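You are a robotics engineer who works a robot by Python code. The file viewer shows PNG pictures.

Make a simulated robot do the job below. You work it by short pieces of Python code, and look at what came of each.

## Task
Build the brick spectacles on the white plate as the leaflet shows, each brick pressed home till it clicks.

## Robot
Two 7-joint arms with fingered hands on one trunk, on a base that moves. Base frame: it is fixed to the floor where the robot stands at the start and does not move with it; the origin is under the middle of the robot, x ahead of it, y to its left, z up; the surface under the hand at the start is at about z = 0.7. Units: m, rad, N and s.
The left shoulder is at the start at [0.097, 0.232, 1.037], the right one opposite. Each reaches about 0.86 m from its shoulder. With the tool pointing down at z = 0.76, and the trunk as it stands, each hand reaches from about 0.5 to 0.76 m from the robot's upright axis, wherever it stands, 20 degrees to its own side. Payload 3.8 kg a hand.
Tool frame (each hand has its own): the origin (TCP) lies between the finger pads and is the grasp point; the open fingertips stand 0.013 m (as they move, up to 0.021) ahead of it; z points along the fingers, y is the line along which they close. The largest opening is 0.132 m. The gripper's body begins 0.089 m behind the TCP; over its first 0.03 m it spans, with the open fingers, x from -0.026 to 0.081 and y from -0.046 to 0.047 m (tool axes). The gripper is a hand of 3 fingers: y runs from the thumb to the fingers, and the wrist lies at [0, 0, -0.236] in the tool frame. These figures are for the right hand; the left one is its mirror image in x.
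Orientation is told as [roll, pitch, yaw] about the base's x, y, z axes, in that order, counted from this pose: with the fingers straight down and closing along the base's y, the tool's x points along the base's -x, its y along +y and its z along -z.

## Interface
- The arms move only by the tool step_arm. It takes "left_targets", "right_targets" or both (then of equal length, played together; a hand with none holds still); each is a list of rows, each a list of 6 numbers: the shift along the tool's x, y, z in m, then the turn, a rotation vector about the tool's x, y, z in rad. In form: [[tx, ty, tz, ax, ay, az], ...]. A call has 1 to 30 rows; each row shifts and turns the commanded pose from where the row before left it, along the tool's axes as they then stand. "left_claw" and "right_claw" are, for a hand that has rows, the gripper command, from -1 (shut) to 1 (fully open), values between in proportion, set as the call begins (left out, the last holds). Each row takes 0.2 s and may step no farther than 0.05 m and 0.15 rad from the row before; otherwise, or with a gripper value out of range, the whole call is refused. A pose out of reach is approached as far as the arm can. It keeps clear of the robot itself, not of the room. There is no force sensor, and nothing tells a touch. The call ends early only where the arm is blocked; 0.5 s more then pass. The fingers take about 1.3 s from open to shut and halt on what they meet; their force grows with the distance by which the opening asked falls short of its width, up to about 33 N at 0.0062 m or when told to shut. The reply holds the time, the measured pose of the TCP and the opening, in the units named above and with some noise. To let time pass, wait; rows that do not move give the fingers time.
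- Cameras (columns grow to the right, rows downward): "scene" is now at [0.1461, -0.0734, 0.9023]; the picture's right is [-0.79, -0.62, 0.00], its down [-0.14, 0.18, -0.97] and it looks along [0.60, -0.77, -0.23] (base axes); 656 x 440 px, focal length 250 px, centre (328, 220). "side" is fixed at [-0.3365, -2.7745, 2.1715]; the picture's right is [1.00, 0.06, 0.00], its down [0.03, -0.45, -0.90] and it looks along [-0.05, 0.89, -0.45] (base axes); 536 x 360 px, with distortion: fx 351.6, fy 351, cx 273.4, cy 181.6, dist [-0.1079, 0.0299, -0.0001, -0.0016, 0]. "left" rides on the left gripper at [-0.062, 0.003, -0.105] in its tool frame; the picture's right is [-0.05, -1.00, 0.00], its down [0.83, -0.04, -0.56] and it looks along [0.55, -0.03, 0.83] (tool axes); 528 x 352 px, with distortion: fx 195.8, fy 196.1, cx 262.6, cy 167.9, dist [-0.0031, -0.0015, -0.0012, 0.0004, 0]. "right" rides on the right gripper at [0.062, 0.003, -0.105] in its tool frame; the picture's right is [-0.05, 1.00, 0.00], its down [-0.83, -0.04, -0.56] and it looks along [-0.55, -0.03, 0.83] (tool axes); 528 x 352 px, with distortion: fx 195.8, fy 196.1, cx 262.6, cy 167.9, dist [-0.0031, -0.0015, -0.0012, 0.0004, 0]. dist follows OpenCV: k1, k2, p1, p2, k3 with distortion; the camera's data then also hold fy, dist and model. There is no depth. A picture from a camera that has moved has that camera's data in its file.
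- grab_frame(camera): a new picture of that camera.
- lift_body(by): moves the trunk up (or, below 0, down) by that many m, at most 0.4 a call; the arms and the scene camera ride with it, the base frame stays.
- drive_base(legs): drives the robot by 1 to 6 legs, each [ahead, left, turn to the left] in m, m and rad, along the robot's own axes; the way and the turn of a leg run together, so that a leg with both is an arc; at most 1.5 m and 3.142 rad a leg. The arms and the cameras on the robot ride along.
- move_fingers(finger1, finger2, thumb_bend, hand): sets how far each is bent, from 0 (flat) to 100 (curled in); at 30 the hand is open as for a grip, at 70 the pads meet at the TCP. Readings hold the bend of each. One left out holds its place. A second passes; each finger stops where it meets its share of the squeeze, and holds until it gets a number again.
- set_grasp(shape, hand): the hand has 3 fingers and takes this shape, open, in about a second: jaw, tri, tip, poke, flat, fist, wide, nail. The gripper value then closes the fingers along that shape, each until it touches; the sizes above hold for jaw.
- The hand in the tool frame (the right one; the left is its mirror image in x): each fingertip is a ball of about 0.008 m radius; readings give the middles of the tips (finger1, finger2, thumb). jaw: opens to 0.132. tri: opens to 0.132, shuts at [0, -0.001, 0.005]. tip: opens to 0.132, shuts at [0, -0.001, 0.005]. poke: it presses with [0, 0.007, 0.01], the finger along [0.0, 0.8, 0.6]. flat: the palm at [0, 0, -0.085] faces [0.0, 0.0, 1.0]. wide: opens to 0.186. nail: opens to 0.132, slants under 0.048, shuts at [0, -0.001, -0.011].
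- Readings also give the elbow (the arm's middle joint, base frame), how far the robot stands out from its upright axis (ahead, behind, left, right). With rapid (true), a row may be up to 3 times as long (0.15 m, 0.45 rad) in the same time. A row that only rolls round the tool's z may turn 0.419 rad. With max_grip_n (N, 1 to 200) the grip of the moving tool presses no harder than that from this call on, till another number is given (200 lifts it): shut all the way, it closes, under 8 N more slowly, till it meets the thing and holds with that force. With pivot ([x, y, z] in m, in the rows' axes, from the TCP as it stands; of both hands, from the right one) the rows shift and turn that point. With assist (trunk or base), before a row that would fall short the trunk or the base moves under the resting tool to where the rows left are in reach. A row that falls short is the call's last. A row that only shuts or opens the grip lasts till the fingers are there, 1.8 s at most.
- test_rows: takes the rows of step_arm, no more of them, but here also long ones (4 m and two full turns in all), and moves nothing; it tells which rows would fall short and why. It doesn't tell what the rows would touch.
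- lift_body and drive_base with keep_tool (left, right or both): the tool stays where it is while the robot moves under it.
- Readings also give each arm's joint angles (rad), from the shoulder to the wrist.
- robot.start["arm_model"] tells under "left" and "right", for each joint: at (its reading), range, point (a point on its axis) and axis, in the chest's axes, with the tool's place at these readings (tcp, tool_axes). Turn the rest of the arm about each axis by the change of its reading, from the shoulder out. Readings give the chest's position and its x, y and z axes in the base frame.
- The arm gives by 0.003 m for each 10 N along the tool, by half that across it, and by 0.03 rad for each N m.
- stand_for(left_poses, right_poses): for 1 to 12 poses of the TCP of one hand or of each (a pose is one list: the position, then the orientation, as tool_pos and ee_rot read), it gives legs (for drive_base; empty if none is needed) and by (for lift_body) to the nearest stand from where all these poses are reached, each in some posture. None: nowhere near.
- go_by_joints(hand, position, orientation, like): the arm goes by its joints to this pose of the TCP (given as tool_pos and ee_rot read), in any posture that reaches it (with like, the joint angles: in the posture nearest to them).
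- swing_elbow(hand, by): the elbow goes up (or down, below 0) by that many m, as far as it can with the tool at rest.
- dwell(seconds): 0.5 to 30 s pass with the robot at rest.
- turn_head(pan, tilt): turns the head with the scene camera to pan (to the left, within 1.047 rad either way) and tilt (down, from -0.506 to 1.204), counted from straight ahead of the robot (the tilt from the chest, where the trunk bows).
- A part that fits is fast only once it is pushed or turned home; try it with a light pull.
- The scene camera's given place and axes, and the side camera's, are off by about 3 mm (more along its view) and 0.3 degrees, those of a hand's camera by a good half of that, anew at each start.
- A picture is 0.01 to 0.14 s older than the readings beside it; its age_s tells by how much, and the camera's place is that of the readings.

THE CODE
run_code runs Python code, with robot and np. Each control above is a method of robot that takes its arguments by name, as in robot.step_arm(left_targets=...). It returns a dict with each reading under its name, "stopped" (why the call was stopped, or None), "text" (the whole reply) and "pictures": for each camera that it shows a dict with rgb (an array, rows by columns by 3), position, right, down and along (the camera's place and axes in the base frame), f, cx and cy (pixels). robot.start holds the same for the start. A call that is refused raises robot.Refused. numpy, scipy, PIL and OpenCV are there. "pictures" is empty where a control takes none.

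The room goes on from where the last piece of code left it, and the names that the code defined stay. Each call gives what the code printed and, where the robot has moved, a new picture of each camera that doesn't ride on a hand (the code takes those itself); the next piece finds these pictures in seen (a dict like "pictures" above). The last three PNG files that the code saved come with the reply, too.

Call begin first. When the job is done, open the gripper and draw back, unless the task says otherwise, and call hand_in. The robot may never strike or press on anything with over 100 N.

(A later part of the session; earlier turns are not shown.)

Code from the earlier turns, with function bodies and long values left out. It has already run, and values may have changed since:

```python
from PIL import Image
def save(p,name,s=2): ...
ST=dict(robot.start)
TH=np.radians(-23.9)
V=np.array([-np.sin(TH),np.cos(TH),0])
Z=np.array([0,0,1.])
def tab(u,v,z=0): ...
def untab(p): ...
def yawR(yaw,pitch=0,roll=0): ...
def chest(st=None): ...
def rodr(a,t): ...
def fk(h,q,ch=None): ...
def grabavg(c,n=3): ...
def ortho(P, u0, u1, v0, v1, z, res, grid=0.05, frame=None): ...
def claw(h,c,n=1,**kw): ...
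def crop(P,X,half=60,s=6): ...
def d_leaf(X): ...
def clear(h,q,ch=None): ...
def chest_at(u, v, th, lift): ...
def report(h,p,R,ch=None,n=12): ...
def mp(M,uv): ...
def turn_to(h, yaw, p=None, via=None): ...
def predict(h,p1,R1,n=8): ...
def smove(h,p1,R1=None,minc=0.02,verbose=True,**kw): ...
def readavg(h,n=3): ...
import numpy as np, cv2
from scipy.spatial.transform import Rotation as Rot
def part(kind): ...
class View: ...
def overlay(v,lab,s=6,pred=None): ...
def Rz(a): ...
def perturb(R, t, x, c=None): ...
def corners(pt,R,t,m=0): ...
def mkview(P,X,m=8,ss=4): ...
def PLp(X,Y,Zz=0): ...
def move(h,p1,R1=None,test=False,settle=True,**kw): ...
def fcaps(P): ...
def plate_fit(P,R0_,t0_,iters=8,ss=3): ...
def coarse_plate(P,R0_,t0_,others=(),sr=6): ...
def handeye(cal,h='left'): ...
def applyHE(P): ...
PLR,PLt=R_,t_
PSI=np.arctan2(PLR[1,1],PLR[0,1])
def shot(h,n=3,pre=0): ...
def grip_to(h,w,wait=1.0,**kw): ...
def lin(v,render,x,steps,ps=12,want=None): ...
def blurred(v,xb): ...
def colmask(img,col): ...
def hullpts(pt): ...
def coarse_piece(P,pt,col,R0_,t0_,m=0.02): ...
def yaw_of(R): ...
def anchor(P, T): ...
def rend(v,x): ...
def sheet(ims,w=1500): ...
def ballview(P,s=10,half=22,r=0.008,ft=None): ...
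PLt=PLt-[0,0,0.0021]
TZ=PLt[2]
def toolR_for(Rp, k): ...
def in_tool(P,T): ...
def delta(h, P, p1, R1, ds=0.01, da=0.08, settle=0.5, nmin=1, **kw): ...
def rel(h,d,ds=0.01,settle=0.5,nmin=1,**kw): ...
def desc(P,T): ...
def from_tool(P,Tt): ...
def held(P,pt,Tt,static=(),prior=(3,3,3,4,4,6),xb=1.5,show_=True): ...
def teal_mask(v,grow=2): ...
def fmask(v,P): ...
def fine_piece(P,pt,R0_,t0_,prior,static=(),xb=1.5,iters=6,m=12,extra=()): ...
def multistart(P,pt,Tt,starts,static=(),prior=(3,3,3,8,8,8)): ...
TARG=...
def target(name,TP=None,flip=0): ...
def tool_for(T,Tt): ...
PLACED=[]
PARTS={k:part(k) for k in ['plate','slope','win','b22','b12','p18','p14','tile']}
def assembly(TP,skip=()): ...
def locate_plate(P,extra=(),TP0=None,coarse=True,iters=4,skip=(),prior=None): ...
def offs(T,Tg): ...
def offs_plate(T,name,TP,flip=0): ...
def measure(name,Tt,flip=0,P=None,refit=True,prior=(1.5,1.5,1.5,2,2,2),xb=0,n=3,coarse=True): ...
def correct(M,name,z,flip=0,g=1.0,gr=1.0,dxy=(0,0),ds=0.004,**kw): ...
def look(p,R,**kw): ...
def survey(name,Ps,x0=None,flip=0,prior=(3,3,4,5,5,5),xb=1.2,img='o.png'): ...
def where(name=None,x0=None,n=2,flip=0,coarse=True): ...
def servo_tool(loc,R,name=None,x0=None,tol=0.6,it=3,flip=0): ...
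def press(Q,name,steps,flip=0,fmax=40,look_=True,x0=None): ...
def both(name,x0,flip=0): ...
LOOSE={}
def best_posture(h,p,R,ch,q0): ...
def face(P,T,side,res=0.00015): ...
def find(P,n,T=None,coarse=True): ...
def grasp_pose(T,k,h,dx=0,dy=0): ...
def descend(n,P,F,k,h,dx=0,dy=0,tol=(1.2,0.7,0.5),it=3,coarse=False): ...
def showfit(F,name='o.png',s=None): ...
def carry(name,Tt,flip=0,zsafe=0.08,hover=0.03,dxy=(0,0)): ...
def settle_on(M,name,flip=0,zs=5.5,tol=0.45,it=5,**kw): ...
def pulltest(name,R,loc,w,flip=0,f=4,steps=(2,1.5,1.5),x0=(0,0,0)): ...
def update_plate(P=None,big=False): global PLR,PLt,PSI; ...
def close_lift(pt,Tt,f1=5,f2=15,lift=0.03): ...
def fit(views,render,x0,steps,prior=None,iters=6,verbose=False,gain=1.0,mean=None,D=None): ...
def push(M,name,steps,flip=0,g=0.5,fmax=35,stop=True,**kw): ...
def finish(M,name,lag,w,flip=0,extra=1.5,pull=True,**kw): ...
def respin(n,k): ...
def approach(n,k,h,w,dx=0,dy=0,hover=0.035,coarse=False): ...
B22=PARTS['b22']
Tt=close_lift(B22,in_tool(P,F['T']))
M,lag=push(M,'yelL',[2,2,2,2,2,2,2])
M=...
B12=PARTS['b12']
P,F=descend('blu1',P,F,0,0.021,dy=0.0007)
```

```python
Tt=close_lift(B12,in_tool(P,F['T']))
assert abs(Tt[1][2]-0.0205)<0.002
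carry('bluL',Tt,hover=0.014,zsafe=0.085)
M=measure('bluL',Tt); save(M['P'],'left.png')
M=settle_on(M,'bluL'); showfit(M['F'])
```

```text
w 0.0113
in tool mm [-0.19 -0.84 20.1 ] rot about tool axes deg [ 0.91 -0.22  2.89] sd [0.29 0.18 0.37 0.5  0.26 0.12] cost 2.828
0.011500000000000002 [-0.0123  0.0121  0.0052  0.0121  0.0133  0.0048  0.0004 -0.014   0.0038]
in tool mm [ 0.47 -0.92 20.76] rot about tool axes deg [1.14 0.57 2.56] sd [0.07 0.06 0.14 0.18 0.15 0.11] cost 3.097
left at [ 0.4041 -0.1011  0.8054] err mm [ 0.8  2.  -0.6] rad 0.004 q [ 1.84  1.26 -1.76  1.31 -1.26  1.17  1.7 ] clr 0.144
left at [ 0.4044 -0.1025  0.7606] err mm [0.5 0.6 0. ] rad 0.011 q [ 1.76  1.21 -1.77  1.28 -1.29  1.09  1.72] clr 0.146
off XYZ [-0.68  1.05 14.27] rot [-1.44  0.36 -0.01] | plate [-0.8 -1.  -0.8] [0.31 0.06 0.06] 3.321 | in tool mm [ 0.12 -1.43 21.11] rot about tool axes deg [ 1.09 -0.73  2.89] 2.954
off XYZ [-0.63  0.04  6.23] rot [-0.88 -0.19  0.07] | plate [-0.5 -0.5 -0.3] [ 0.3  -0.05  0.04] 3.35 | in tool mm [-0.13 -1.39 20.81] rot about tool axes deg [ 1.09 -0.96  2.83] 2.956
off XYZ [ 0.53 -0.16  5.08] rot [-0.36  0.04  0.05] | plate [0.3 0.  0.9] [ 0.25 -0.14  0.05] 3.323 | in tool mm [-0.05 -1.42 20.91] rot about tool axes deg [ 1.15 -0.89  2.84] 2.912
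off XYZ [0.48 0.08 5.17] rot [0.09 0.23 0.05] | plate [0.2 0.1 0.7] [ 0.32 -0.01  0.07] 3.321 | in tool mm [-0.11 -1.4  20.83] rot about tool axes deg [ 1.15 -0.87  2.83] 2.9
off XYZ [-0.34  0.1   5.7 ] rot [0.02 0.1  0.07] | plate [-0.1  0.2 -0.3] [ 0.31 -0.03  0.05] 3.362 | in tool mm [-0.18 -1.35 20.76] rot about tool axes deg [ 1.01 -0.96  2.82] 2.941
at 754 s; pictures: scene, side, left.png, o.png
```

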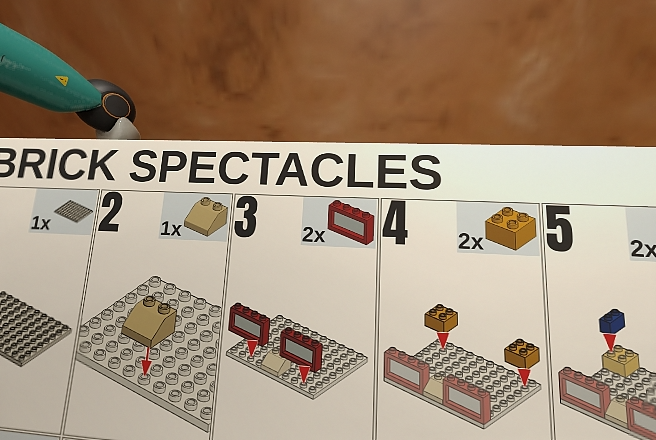

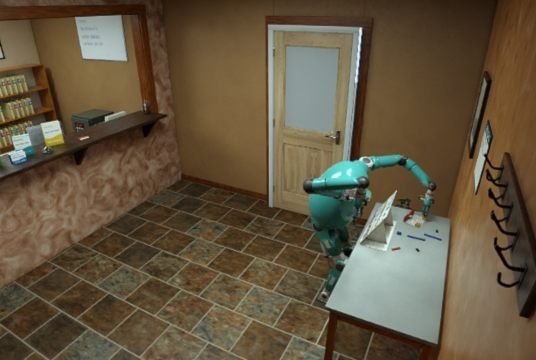

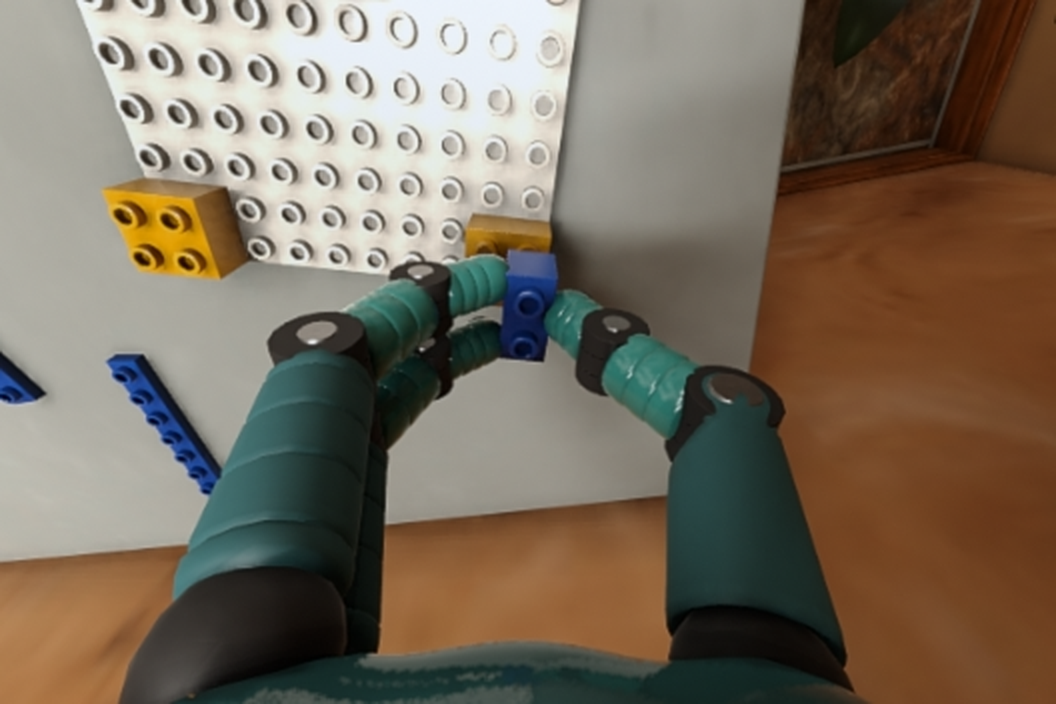

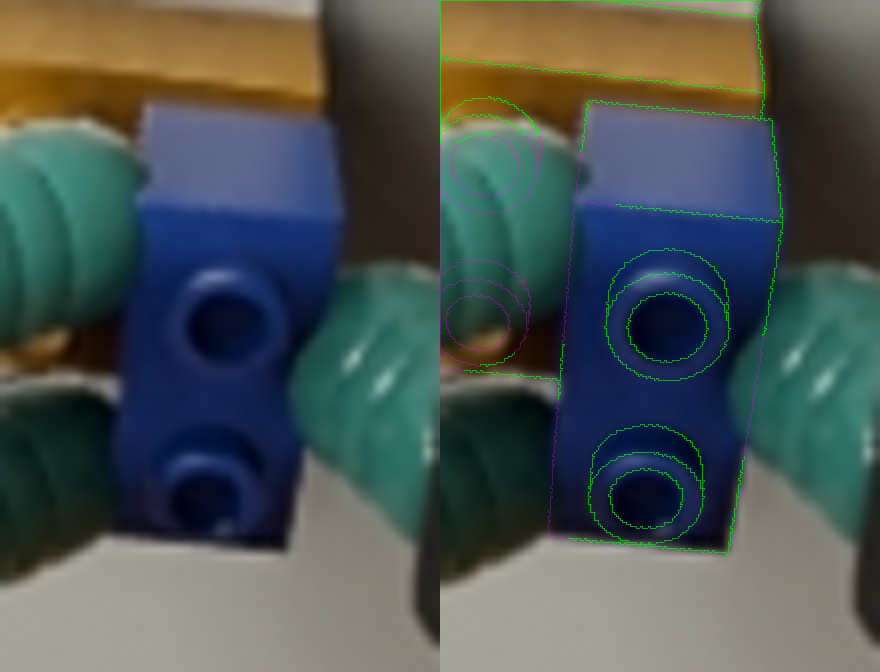

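```python
M,lag=push(M,'bluL',[2,2,2,2,2,2]); showfit(M['F'])
```

```text
off XYZ [0.18 0.57 3.91] rot [0.03 0.14 0.07] | plate [-0.9 -0.9 -0.3] [ 0.3  -0.03  0.06] 3.331 | in tool mm [-0.12 -1.36 20.82] rot about tool axes deg [ 1.05 -0.95  2.81] 2.87
    cmd 2 tool moved [ 0.54  0.41 -1.73] F~ 0.9 ft z [5.2 4.8 4.7]
off XYZ [-0.17  0.68  2.06] rot [-0.29  0.37 -0.13] | plate [-0.9 -0.5 -0.5] [ 0.29 -0.03  0.21] 3.356 | in tool mm [ 0.01 -1.44 20.88] rot about tool axes deg [ 1.28 -1.27  2.86] 2.895
    cmd 4 tool moved [ 0.27  0.38 -3.52] F~ 1.6 ft z [5.2 4.8 4.7]
off XYZ [-0.25  0.84  1.57] rot [ 0.32  1.07 -0.01] | plate [-1.1 -0.5 -0.5] [ 0.18 -0.03  0.2 ] 3.282 | in tool mm [ 0.3  -1.61 20.87] rot about tool axes deg [ 1.92 -0.81  2.76] 2.838
    cmd 6 tool moved [ 0.39  0.21 -4.02] F~ 6.6 ft z [5.2 4.8 4.7]
off XYZ [-0.31  1.08  0.06] rot [1.82 0.93 0.07] | plate [ 0.  -0.9  0.6] [ 0.19 -0.05  0.21] 3.34 | in tool mm [ 0.87 -1.62 20.98] rot about tool axes deg [1.72 0.7  2.68] 2.883
    cmd 8 tool moved [ 0.38 -0.12 -5.43] F~ 8.6 ft z [5.2 4.8 4.7]
off XYZ [-0.39  0.97 -1.17] rot [0.85 0.99 0.27] | plate [-0.3 -0.4 -0.6] [ 0.26 -0.03  0.2 ] 3.35 | in tool mm [ 0.52 -1.62 20.85] rot about tool axes deg [ 1.82 -0.2   2.48] 2.897
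    cmd 10 tool moved [ 0.28  0.15 -6.79] F~ 10.7 ft z [5.2 4.8 4.7]
off XYZ [-0.29  0.91 -1.26] rot [-0.05  0.82  0.06] | plate [-0.3 -1.2 -0.4] [ 0.33 -0.11  0.19] 3.346 | in tool mm [ 0.26 -1.71 20.29] rot about tool axes deg [ 2.16 -1.12  2.34] 2.95
    cmd 12 tool moved [ 0.28  0.34 -7.41] F~ 15.3 ft z [5.2 4.8 4.7]
at 768 s; pictures: scene, side, o.png
```

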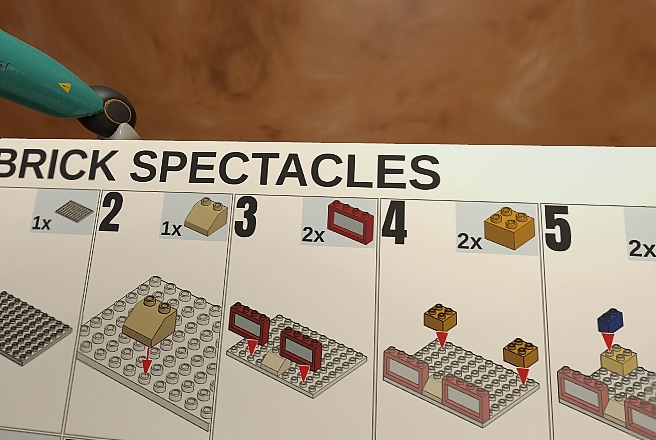

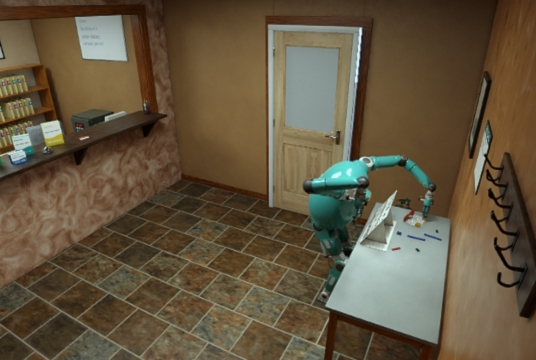

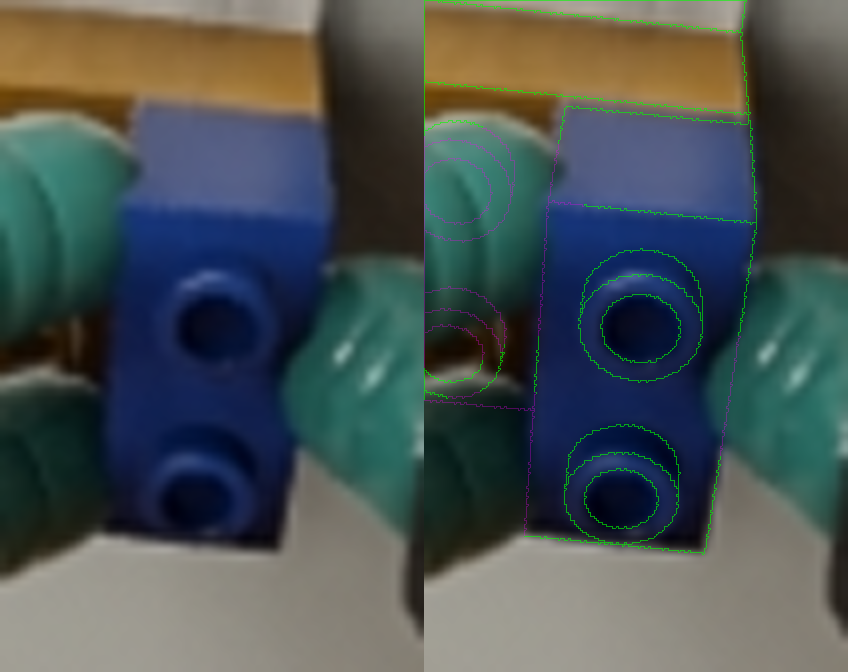

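```python
def finish(M,name,lag,w,flip=0,extra=1.5,pull=True,**kw):
    z0=M['d'][2]
    if extra: rel('left',[0,0,-extra*1e-3],ds=0.001)
    rel('left',[0,0,(lag+extra)*1e-3],ds=0.002); tot=0; ok=None
    if pull:
        claw('left',-1,max_grip_n=5)
        for s in [2,1.5,1.5,1.5,1.5]:
            rel('left',[0,0,s*1e-3],ds=0.001); tot+=s; M=measure(name,M['Tt'],flip,n=2,**kw); tilt=np.degrees(np.arccos(M['TP'][0][2,2])); print('    pull',tot,'plate tilt',round(tilt,2))
            if tilt>0.65 and M['d'][2]<z0+0.8: ok=True; break
            if M['d'][2]>z0+1.3: ok=False; break
        rel('left',[0,0,-tot*1e-3*0.8],ds=0.001)
    print('FAST' if ok else 'NOT SHOWN FAST')
    if ok is not False: grip_to('left',w); rel('left',[0,0,0.025],ds=0.008)
    return ok,M
ok,M=finish(M,'bluL',lag,0.032,extra=0)
if ok:
    smove('left',PLp(0.0,0.0,0.10),yawR(PSI+np.pi*0.75),ds=0.015); grip_to('left',0.1); Pa=shot('left')
    smove('left',PLp(0.0,0.0,0.10),yawR(PSI+np.pi/2),ds=0.015); Pb=shot('left'); FP=update_plate(Pb)
    F=survey('bluL',[Pa,Pb],[0,0,0]); PLACED.append('bluL')
```

```text
off XYZ [-0.19  0.54 -1.01] rot [-0.72  0.63  0.21] | plate [ 1.3 -0.4 -0.8] [ 0.24 -0.07 -0.13] 3.304 | in tool mm [-0.11 -1.28 21.33] rot about tool axes deg [ 2.03 -1.7   2.45] 2.754
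    pull 2 plate tilt 0.25
off XYZ [-0.21  0.58 -1.09] rot [-0.61  0.71  0.18] | plate [ 0.6 -0.5  0.8] [ 1.08 -0.07 -0.27] 3.36 | in tool mm [ 0.19 -1.28 21.41] rot about tool axes deg [ 2.09 -0.75  2.63] 2.899
    pull 3.5 plate tilt 1.08
FAST
left at [ 0.3392 -0.1587  0.8012] err mm [ 0.8 -1.   1. ] rad 0.005 q [ 1.86  1.36 -1.76  1.74 -1.44  1.12  1.24] clr 0.091
left at [ 0.3379 -0.1576  0.8   ] err mm [ 0.1  0.5 -0.2] rad 0.005 q [ 1.87  1.38 -1.75  1.75 -1.46  1.13  0.46] clr 0.107
plate moved [-0.2 -1.4 -0.7] [-0.11 -0.25 -0.11] cost 3.449
plate [-0.3  0.5  1. ] [-0.01 -0.24 -0.02] 3.46
plate [ 0.  -0.  -0.7] [-0.1  -0.26  0.  ] 3.427
bluL off XYZ [-0.17  0.23 -0.49] rot [-0.31  0.24  0.42] sd [0.09 0.06 0.13 0.2  0.2  0.11] 2.659
at 793 s; pictures: scene, side, o.png
```

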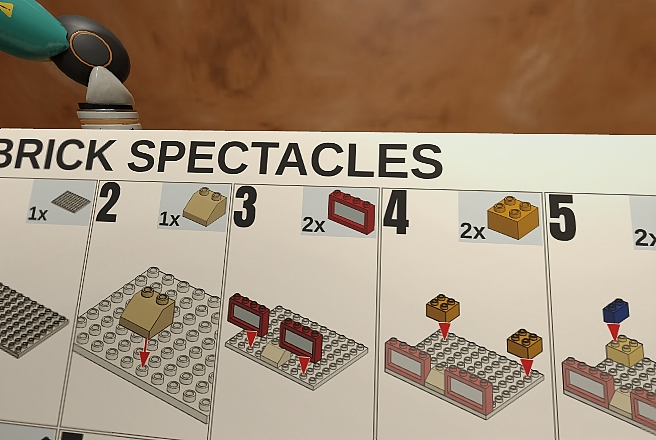

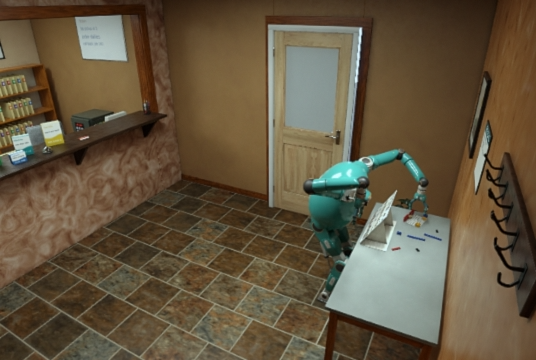

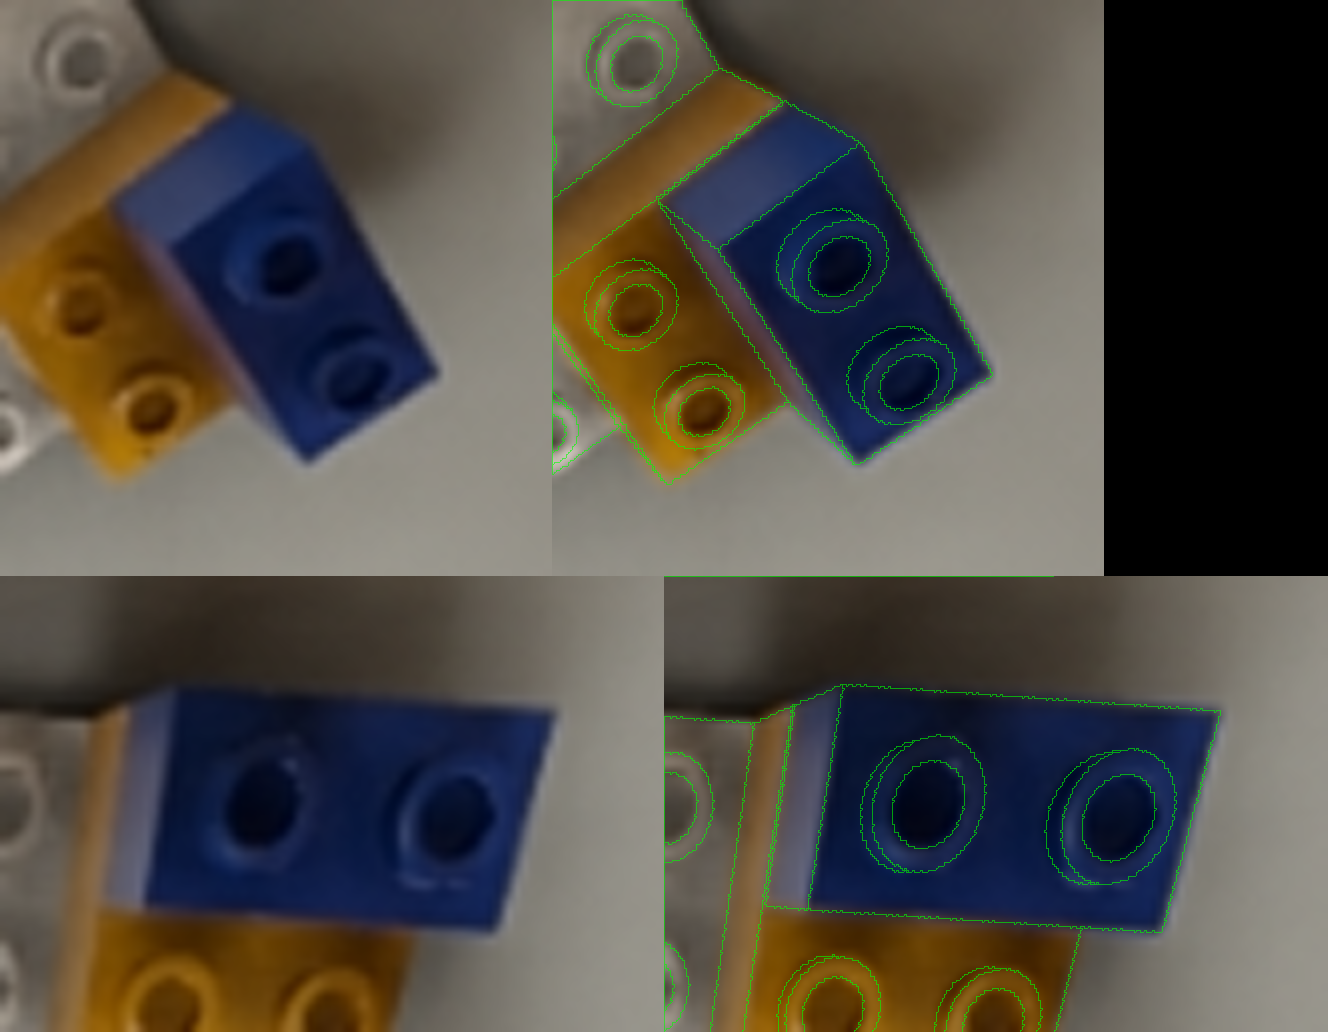

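```python
grip_to('left',0.034)
smove('left',tab(0.36,-0.30,0.83),yawR(TH+0.7),ds=0.02)
P=look(tab(0.31,-0.403,0.80),yawR(TH)); save(P,'left.png')
LOOSE['blu2']=('b12','blue',(Rz(TH+np.radians(175)),tab(0.252,-0.402,TZ))); F=find(P,'blu2'); F=find(P,'blu2',coarse=False); showfit(F)
p,R=grasp_pose(F['T'],0,0.0215); print(ST['left_joint angles'],clear('left',ST['left_joint angles']))
print(predict('left',p,R))
for o in best_posture('left',p,R,chest(),np.array(ST['left_joint angles'])): print(o,untab(fk('left',o[2])[2][3]))
Rt=Rot.from_rotvec(V*0.1).as_matrix()@R; print(predict('left',p,Rt))
```

```text
left at [ 0.3605 -0.3009  0.8304] err mm [ 0.1 -1.1  0.4] rad 0.01 q [ 1.98  1.07 -1.68  1.69 -1.42  1.24  0.13] clr 0.114
blu2 iou err 0.09 at [ 0.2536 -0.4015  0.6998] 173.1 moved mm [ 1.7 -0.2 -0.4] cost 3.18 | in tool mm [ 56.72   2.07 100.94] rot about tool axes deg [-0.04  0.2   7.21]
blu2 iou err 0 at [ 0.2534 -0.4015  0.6994] 173.1 moved mm [-0.2  0.1 -0.3] cost 3.126 | in tool mm [ 56.96   2.07 101.28] rot about tool axes deg [-0.07  0.28  7.23]
[1.96, 0.84, -1.681, 1.768, -1.524, 1.194, -0.229] {'upper': 0.123, 'fore': 0.101, 'hand': 0.078, 'cam': 0.171, 'fing': 0.087}
({'upper': 0.093, 'fore': 0.031, 'hand': 0.01, 'cam': 0.103, 'fing': 0.014}, np.float64(0.6221346376805346), np.float64(3.2782739516634787e-07), array([ 1.8406,  0.7955, -1.7758,  1.8911, -1.7419,  1.081 , -0.1476]))
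(0.031, np.float64(0.6220532000732759), array([ 1.8344,  0.7967, -1.768 ,  1.8912, -1.7451,  1.0873, -0.1488]), {'upper': 0.092, 'fore': 0.031, 'hand': 0.01, 'cam': 0.103, 'fing': 0.014}) [ 0.2168 -0.1413  1.1001]
(0.033, np.float64(0.584949889553702), array([ 2.002 ,  0.7467, -1.9807,  1.8878, -1.6524,  0.9102, -0.1221]), {'upper': 0.114, 'fore': 0.033, 'hand': 0.01, 'cam': 0.103, 'fing': 0.014}) [ 0.2234 -0.168   1.1417]
(0.033, np.float64(0.40475701671195363), array([ 2.1396,  0.6729, -2.1609,  1.8834, -1.5567,  0.7462, -0.1151]), {'upper': 0.134, 'fore': 0.033, 'hand': 0.01, 'cam': 0.103, 'fing': 0.014}) [ 0.2248 -0.1989  1.1755]
(0.033, np.float64(0.3302271831452406), array([ 2.1947,  0.633 , -2.2354,  1.8811, -1.508 ,  0.6735, -0.1197]), {'upper': 0.143, 'fore': 0.033, 'hand': 0.01, 'cam': 0.103, 'fing': 0.014}) [ 0.2239 -0.2143  1.1887]
({'upper': 0.089, 'fore': 0.046, 'hand': 0.019, 'cam': 0.113, 'fing': 0.014}, np.float64(0.7107259500133654), np.float64(1.0177622357791378e-07), array([ 1.8247,  0.7847, -1.7473,  1.8022, -1.5951,  1.1068, -0.2865]))
at 803 s; pictures: scene, side, left.png, o.png
```

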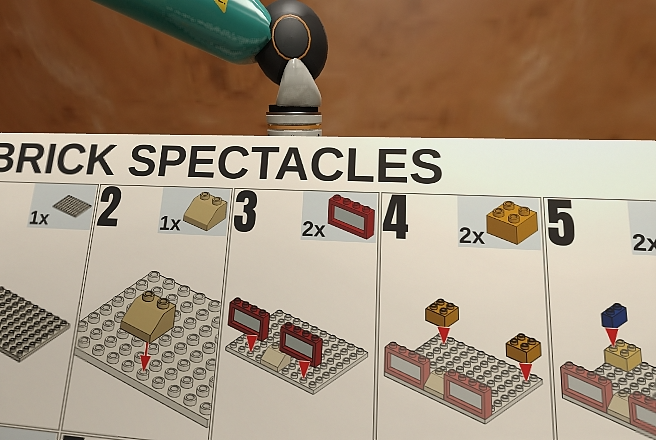

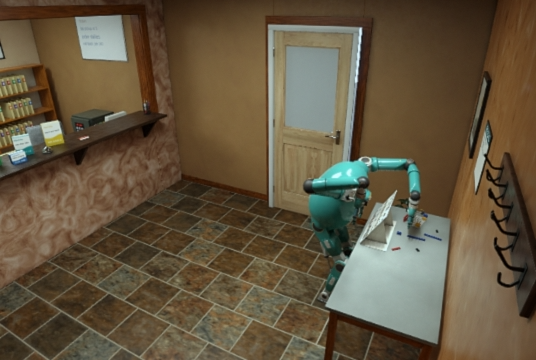

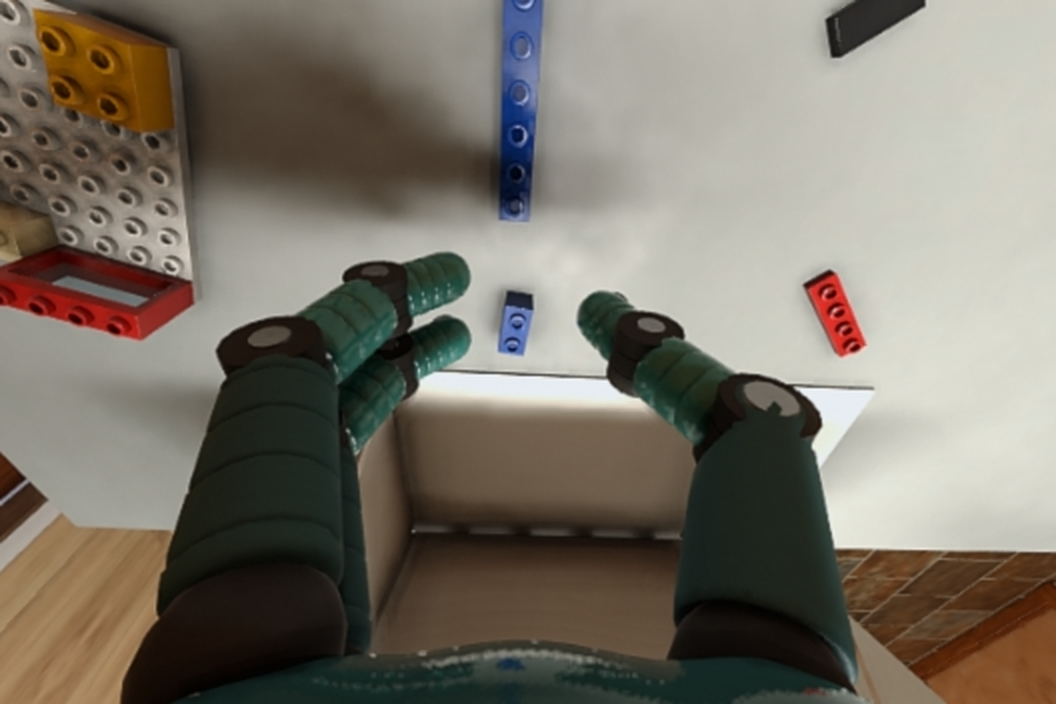

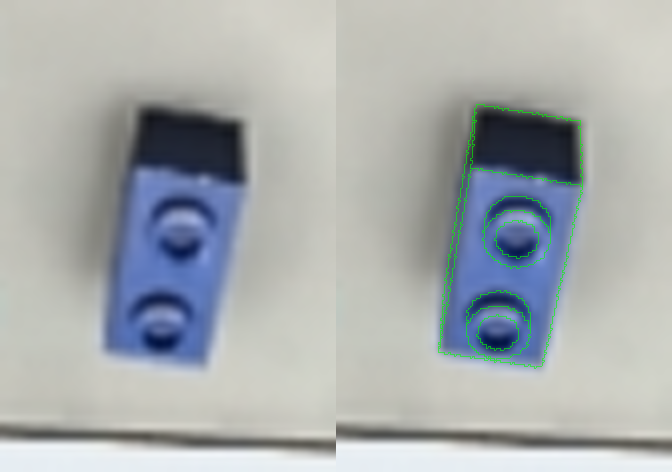

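```python
smove('left',np.r_[p[:2],0.80],R,ds=0.012,minc=0.005)
smove('left',p+0.03*Z,R,ds=0.01,minc=0.005); print(clear('left',ST['left_joint angles']))
P=shot('left'); F=find(P,'blu2',coarse=False); F=find(P,'blu2',coarse=False)
P,F=descend('blu2',P,F,0,0.0218,dy=0.0007); print(P['tp'][2]-TZ,clear('left',ST['left_joint angles']))
```

```text
left at [ 0.2539 -0.4019  0.7992] err mm [ 0.3 -0.6 -0.8] rad 0.004 q [ 1.96  0.89 -1.69  1.99 -1.6   1.18 -0.17] clr 0.023
left at [ 0.2533 -0.401   0.7493] err mm [ 0.1  0.5 -1.6] rad 0.006 q [ 1.88  0.83 -1.75  1.93 -1.69  1.11 -0.16] clr 0.015
{'upper': 0.108, 'fore': 0.038, 'hand': 0.015, 'cam': 0.107, 'fing': 0.017}
blu2 iou err 0 at [ 0.2536 -0.4014  0.6991] 173.1 moved mm [ 0.3 -0.  -0.4] cost 2.93 | in tool mm [-0.57 -0.29 50.33] rot about tool axes deg [-0.28 -0.15 -0.16]
blu2 iou err 0 at [ 0.2536 -0.4014  0.699 ] 172.9 moved mm [-0.1  0.  -0.1] cost 2.91 | in tool mm [-0.52 -0.31 50.44] rot about tool axes deg [-0.32 -0.22 -0.03]
blu2 iou err 0 at [ 0.2536 -0.4007  0.6998] 172.8 moved mm [0.3 0.7 0.9] cost 2.984 | in tool mm [ 0.69 -0.46 23.69] rot about tool axes deg [-0.08  0.12 -0.01]
blu2 iou err 0 at [ 0.2532 -0.4022  0.6989] 172.4 moved mm [-1.  -1.2 -0.9] cost 2.87 | in tool mm [-0.78 -1.25 20.92] rot about tool axes deg [-0.24 -0.52  0.3 ]
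blu2 iou err 0 at [ 0.2538 -0.4009  0.6996] 172.8 moved mm [1.1 1.  0.7] cost 2.946 | in tool mm [-0.07 -0.3  21.29] rot about tool axes deg [-0.13 -0.17  0.03]
left over [-0.16  0.42 -0.51]
0.02068561715375483 {'upper': 0.092, 'fore': 0.03, 'hand': 0.01, 'cam': 0.103, 'fing': 0.014}
at 817 s; pictures: scene, side, o.png
```

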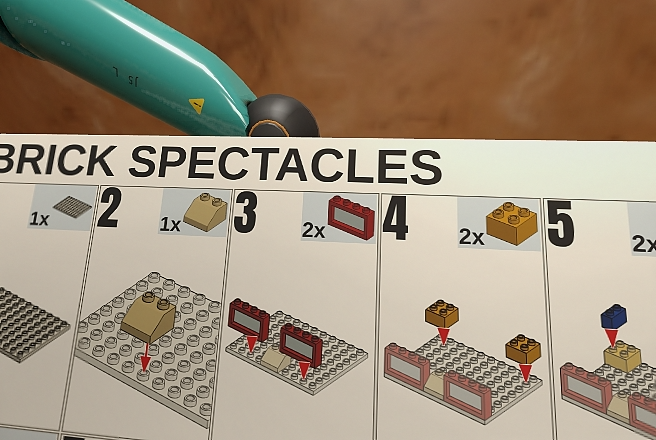

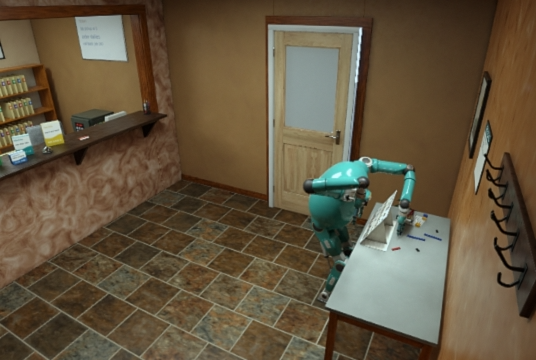

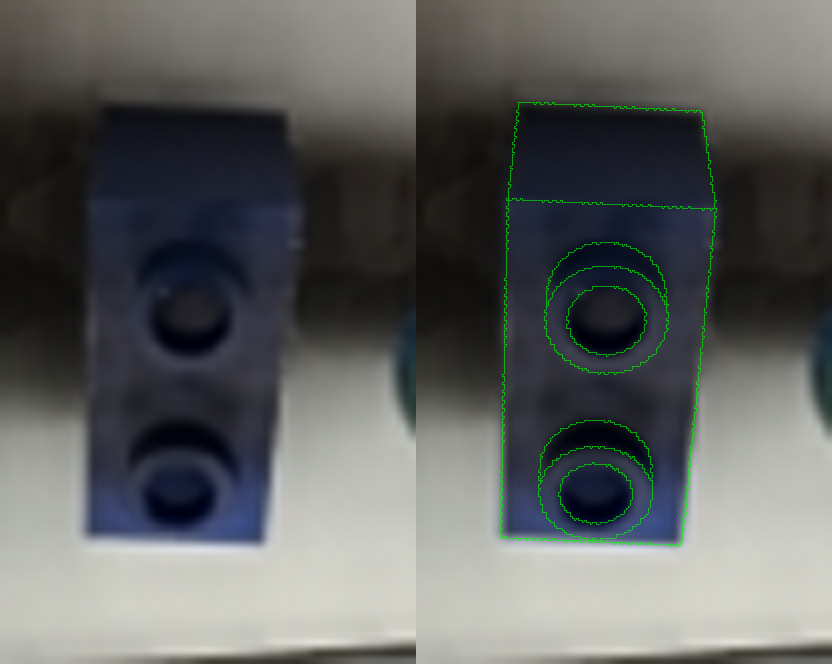

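```python
DFIX={'b12':0.0011}
def measure(name,Tt,flip=0,P=None,refit=True,prior=(1.5,1.5,1.5,2,2,2),xb=0,n=3,coarse=True):
    P=P or shot('left',n); kind=TARG[name][0]; pt=PARTS[kind]; T=from_tool(P,Tt)
    FP=locate_plate(P,[(pt,*T)],coarse=coarse); TP=FP['T']; M=dict(P=P,FP=FP,TP=TP)
    if refit:
        dv=T[1]+T[0][:,2]*pt['h']-P['position']; dv*=DFIX.get(kind,0)/np.linalg.norm(dv)
        F=fine_piece(P,pt,T[0],T[1]+dv,prior=prior,static=assembly(TP),xb=xb); T=(F['T'][0],F['T'][1]-dv); M['F']=F
    M['T']=T; M['Tt']=in_tool(P,T); M['d'],M['e']=offs_plate(T,name,TP,flip)
    print('off XYZ',np.round(M['d'],2),'rot',np.round(M['e'],2),'| plate',np.round(offs(TP,(PLR,PLt))[0],1),np.round(offs(TP,(PLR,PLt))[1],2),FP['cost'],'|',desc(P,T),M['F']['cost'] if refit else '')
    return M
Tt=close_lift(B12,in_tool(P,F['T']))
assert abs(Tt[1][2]-0.021)<0.002
smove('left',tab(0.33,-0.39,0.80),ds=0.015,minc=0.005)
smove('left',tab(0.36,-0.32,0.81),yawR(TH+np.pi/2),ds=0.02)
carry('bluR',Tt,hover=0.014,zsafe=0.085)
M=measure('bluR',Tt); save(M['P'],'left.png')
M=settle_on(M,'bluR'); showfit(M['F'])
```

```text
w 0.0119
in tool mm [-0.22  0.08 19.86] rot about tool axes deg [ 1.37 -0.07  2.71] sd [0.18 0.16 0.24 0.45 0.24 0.18] cost 2.879
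0.011000000000000001 [-0.0121  0.0133  0.0049  0.0113  0.0137  0.0048 -0.0002 -0.0126  0.0041]
in tool mm [-0.48  0.05 19.69] rot about tool axes deg [ 1.41 -0.4   2.49] sd [0.24 0.12 0.3  0.35 0.26 0.14] cost 2.94
left at [ 0.3317 -0.3898  0.8003] err mm [ 1.6 -0.5  0.3] rad 0.0 q [ 1.94  0.85 -1.67  1.7  -1.51  1.2  -0.45] clr 0.1
left at [ 0.3598 -0.3201  0.808 ] err mm [-0.2  0.  -2. ] rad 0.001 q [ 1.94  0.99 -1.71  1.65 -1.44  1.18  1.04] clr 0.093
left at [ 0.362  -0.2397  0.8042] err mm [-0.3  0.3 -0.7] rad 0.007 q [ 1.95  1.17 -1.8   1.67 -1.39  1.1   2.17] clr 0.09
left at [ 0.3618 -0.2401  0.7596] err mm [-0.7 -0.   0.1] rad 0.01 q [ 1.87  1.12 -1.81  1.63 -1.44  1.03  2.18] clr 0.082
off XYZ [-0.2  -0.06 15.08] rot [ 0.28  0.07 -0.05] | plate [ 0.5 -0.6 -0.4] [-0.02 -0.04 -0.02] 3.002 | in tool mm [-0.67 -0.21 19.2 ] rot about tool axes deg [ 1.91 -0.19  2.84] 2.931
off XYZ [-1.2   0.7   6.56] rot [ 0.29 -0.05  0.18] | plate [ 0.2 -1.1  0.6] [-0.   -0.02 -0.02] 2.893 | in tool mm [-0.65 -0.15 19.22] rot about tool axes deg [ 1.8  -0.16  2.61] 2.872
off XYZ [0.03 0.07 5.56] rot [0.24 0.08 0.04] | plate [ 0.6 -0.5  0.1] [ 0.   -0.01 -0.01] 2.939 | in tool mm [-0.68 -0.22 19.18] rot about tool axes deg [ 1.94 -0.2   2.74] 2.9
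at 844 s; pictures: scene, side, left.png, o.png
```

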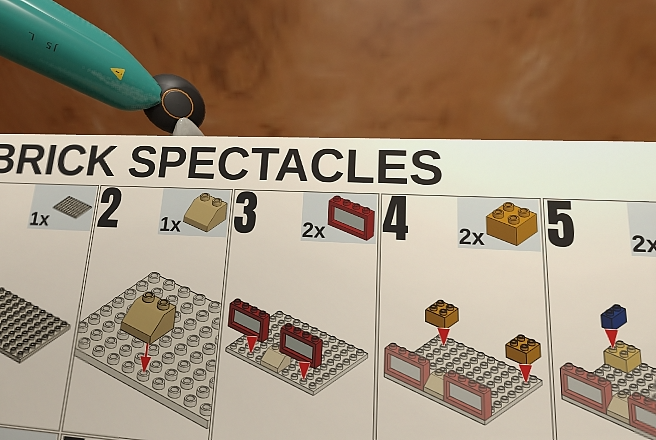

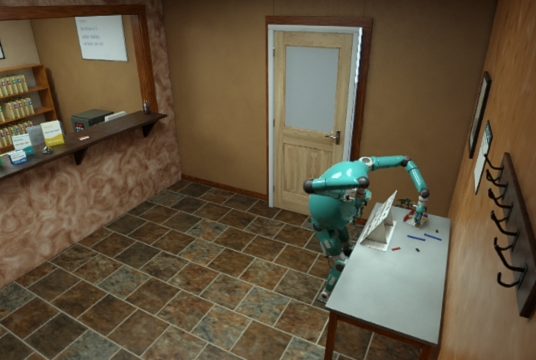

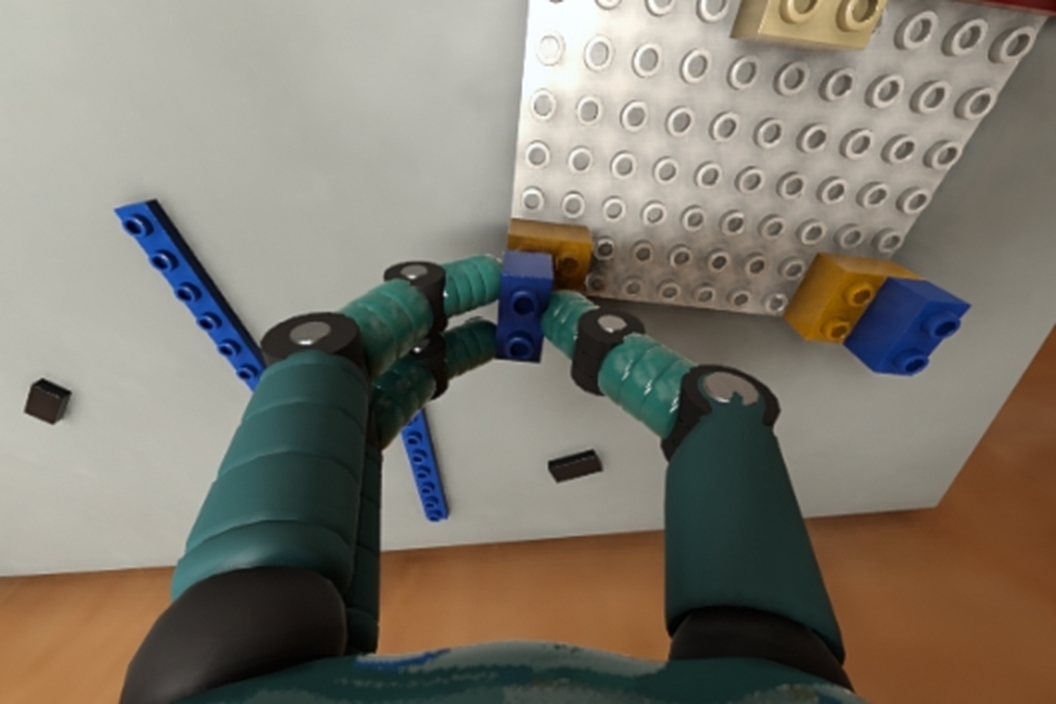

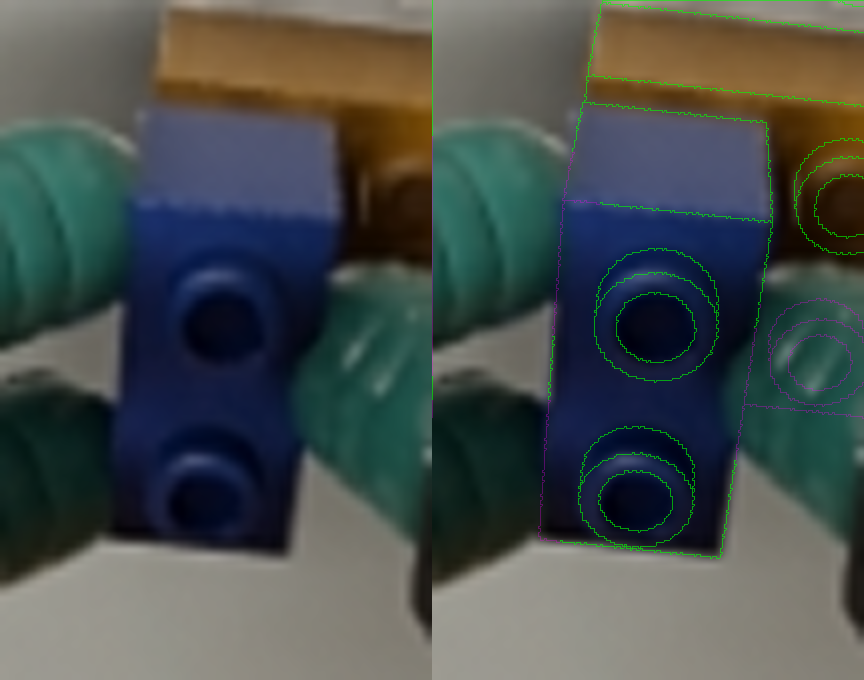

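```python
M,lag=push(M,'bluR',[2,2,2,2,2,2]); showfit(M['F'])
if M['d'][2]<0.5:
    ok,M=finish(M,'bluR',lag,0.032,extra=1)
    if ok: PLACED.append('bluR')
print(PLACED)
```

```text
off XYZ [0.74 0.43 4.26] rot [-0.37  0.74 -0.19] | plate [ 0.7 -0.2 -0.2] [-0.01 -0.03 -0.01] 2.917 | in tool mm [-0.76 -0.43 19.02] rot about tool axes deg [ 2.6  -0.81  2.96] 2.859
    cmd 2 tool moved [ 0.93  0.45 -1.45] F~ 1.8 ft z [4.9 4.8 4.1]
off XYZ [0.78 0.39 4.29] rot [-0.6   1.13 -0.31] | plate [0.  0.1 0.3] [ 0.06  0.02 -0.01] 2.98 | in tool mm [-0.91 -0.34 18.57] rot about tool axes deg [ 3.04 -1.08  3.08] 2.916
    cmd 4 tool moved [ 0.87  0.55 -1.87] F~ 7.1 ft z [4.9 4.1 4.1]
off XYZ [0.68 0.31 4.38] rot [-0.53  1.5  -0.26] | plate [-0.   0.   0.4] [0.08 0.12 0.06] 2.974 | in tool mm [-0.74 -0.5  18.13] rot about tool axes deg [ 3.12 -0.57  3.02] 2.901
    cmd 6 tool moved [ 1.03  0.44 -2.22] F~ 12.6 ft z [4.9 3.7 4.1]
off XYZ [0.77 0.21 4.43] rot [-0.76  1.55 -0.1 ] | plate [-1.1  0.2 -0. ] [ 0.14  0.25 -0.11] 2.977 | in tool mm [-0.96 -0.21 17.58] rot about tool axes deg [ 3.24 -1.02  2.81] 2.929
    cmd 8 tool moved [ 0.83  0.49 -2.73] F~ 17.6 ft z [4.9 4.2 4.1]
off XYZ [0.62 0.16 4.38] rot [-0.8   3.67  0.02] | plate [ 1.  -0.6  0.3] [ 0.08  0.12 -0.03] 2.892 | in tool mm [-1.17 -0.36 16.88] rot about tool axes deg [ 5.35 -1.01  2.67] 2.87
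    cmd 10 tool moved [ 0.84  0.65 -3.47] F~ 21.8 ft z [4.6 4.2 2.5]
off XYZ [-0.56  0.01  0.44] rot [-0.45  4.22  0.1 ] | plate [ 1.6 -0.1 -1. ] [-0.01  0.12 -0.04] 3.018 | in tool mm [-0.63 -0.01 17.51] rot about tool axes deg [ 5.9  -0.63  2.59] 2.949
    cmd 12 tool moved [-0.68 -0.05 -6.79] F~ 17.4 ft z [4.6 4.8 3. ]
off XYZ [-0.44 -0.08  0.37] rot [-0.64  3.58 -0.05] | plate [-1.2 -0.3  0.1] [0.06 0.13 0.3 ] 2.997 | in tool mm [-0.72 -0.36 18.96] rot about tool axes deg [ 5.2  -0.64  2.57] 2.964
    pull 2 plate tilt 0.14
off XYZ [-0.49  0.05  0.21] rot [-0.62  3.55  0.05] | plate [-0.5 -0.4  0.5] [0.3  0.15 0.37] 3.007 | in tool mm [-0.52 -0.51 19.58] rot about tool axes deg [ 5.19 -0.39  2.4 ] 2.929
    pull 3.5 plate tilt 0.33
off XYZ [-0.55  0.05  0.25] rot [-0.74  3.72  0.06] | plate [ 0.4 -0.7  1. ] [1.03 0.12 0.51] 2.954 | in tool mm [-0.35 -0.51 19.59] rot about tool axes deg [5.31 0.23 2.22] 2.907
    pull 5.0 plate tilt 1.04
FAST
['slope', 'winL', 'winR', 'yelR', 'yelL', 'bluL', 'bluR']
at 874 s; pictures: scene, side, o.png
```

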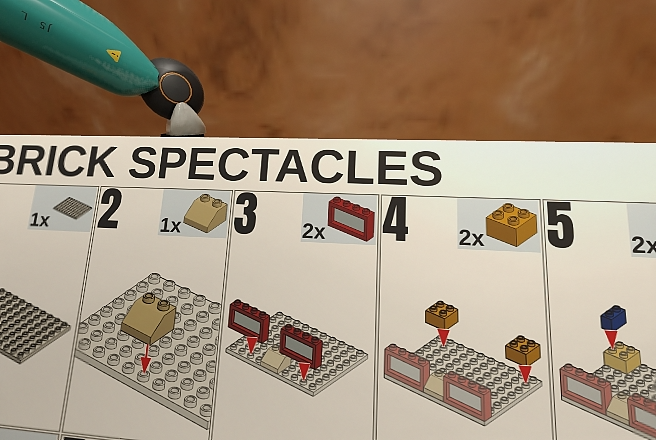

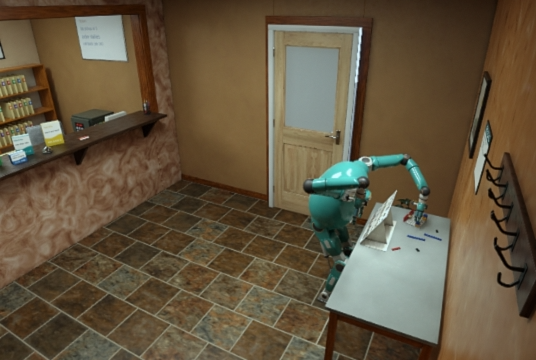

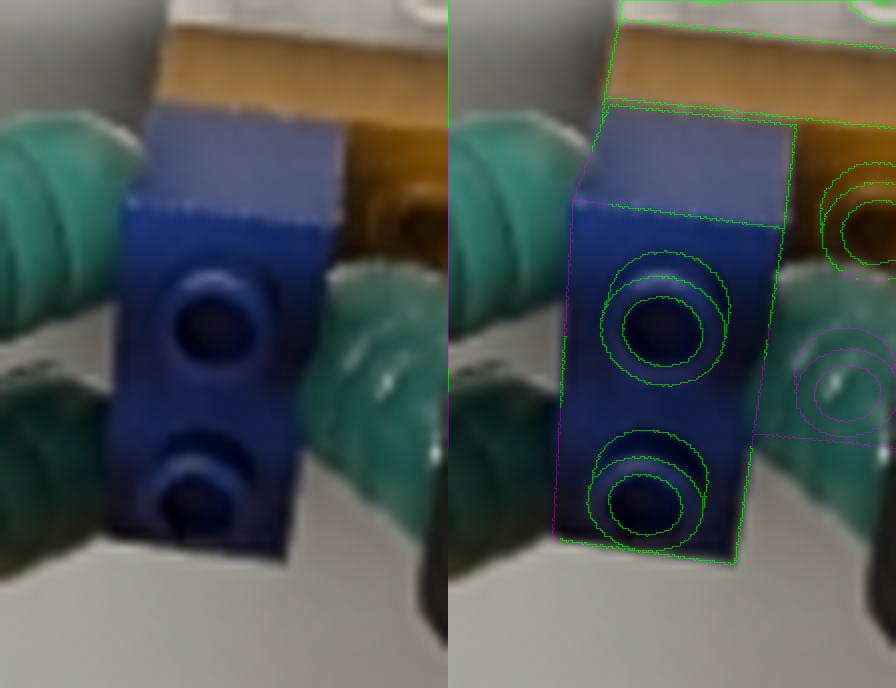

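```python
smove('left',PLp(0.03,0.0,0.10),yawR(PSI+np.pi),ds=0.015); grip_to('left',0.1); Pa=shot('left')
smove('left',PLp(0.03,0.0,0.10),yawR(PSI+np.pi/2),ds=0.015); Pb=shot('left'); FP=update_plate(Pb)
F=survey('bluR',[Pa,Pb],[0,0,0])
```

```text
left at [ 0.3289 -0.1861  0.8013] err mm [ 0.8 -0.2  1.1] rad 0.003 q [ 1.93  1.33 -1.83  1.8  -1.45  1.09  2.1 ] clr 0.081
left at [ 0.3288 -0.1857  0.7985] err mm [ 0.9  0.2 -1.7] rad 0.002 q [ 1.91  1.34 -1.79  1.81 -1.47  1.11  0.55] clr 0.083
plate moved [-1.1  0.8 -1.6] [-0.05 -0.08  0.03] cost 3.326
plate [ 1.3 -1.6  0.5] [ 0.01 -0.09  0.28] 3.227
plate [-0.  -0.  -1.6] [-0.11 -0.08  0.01] 3.33
bluR off XYZ [0.09 0.   0.01] rot [-0.27  2.95 -0.59] sd [0.1  0.1  0.09 0.27 0.25 0.19] 2.953
at 885 s; pictures: scene, side, o.png
```

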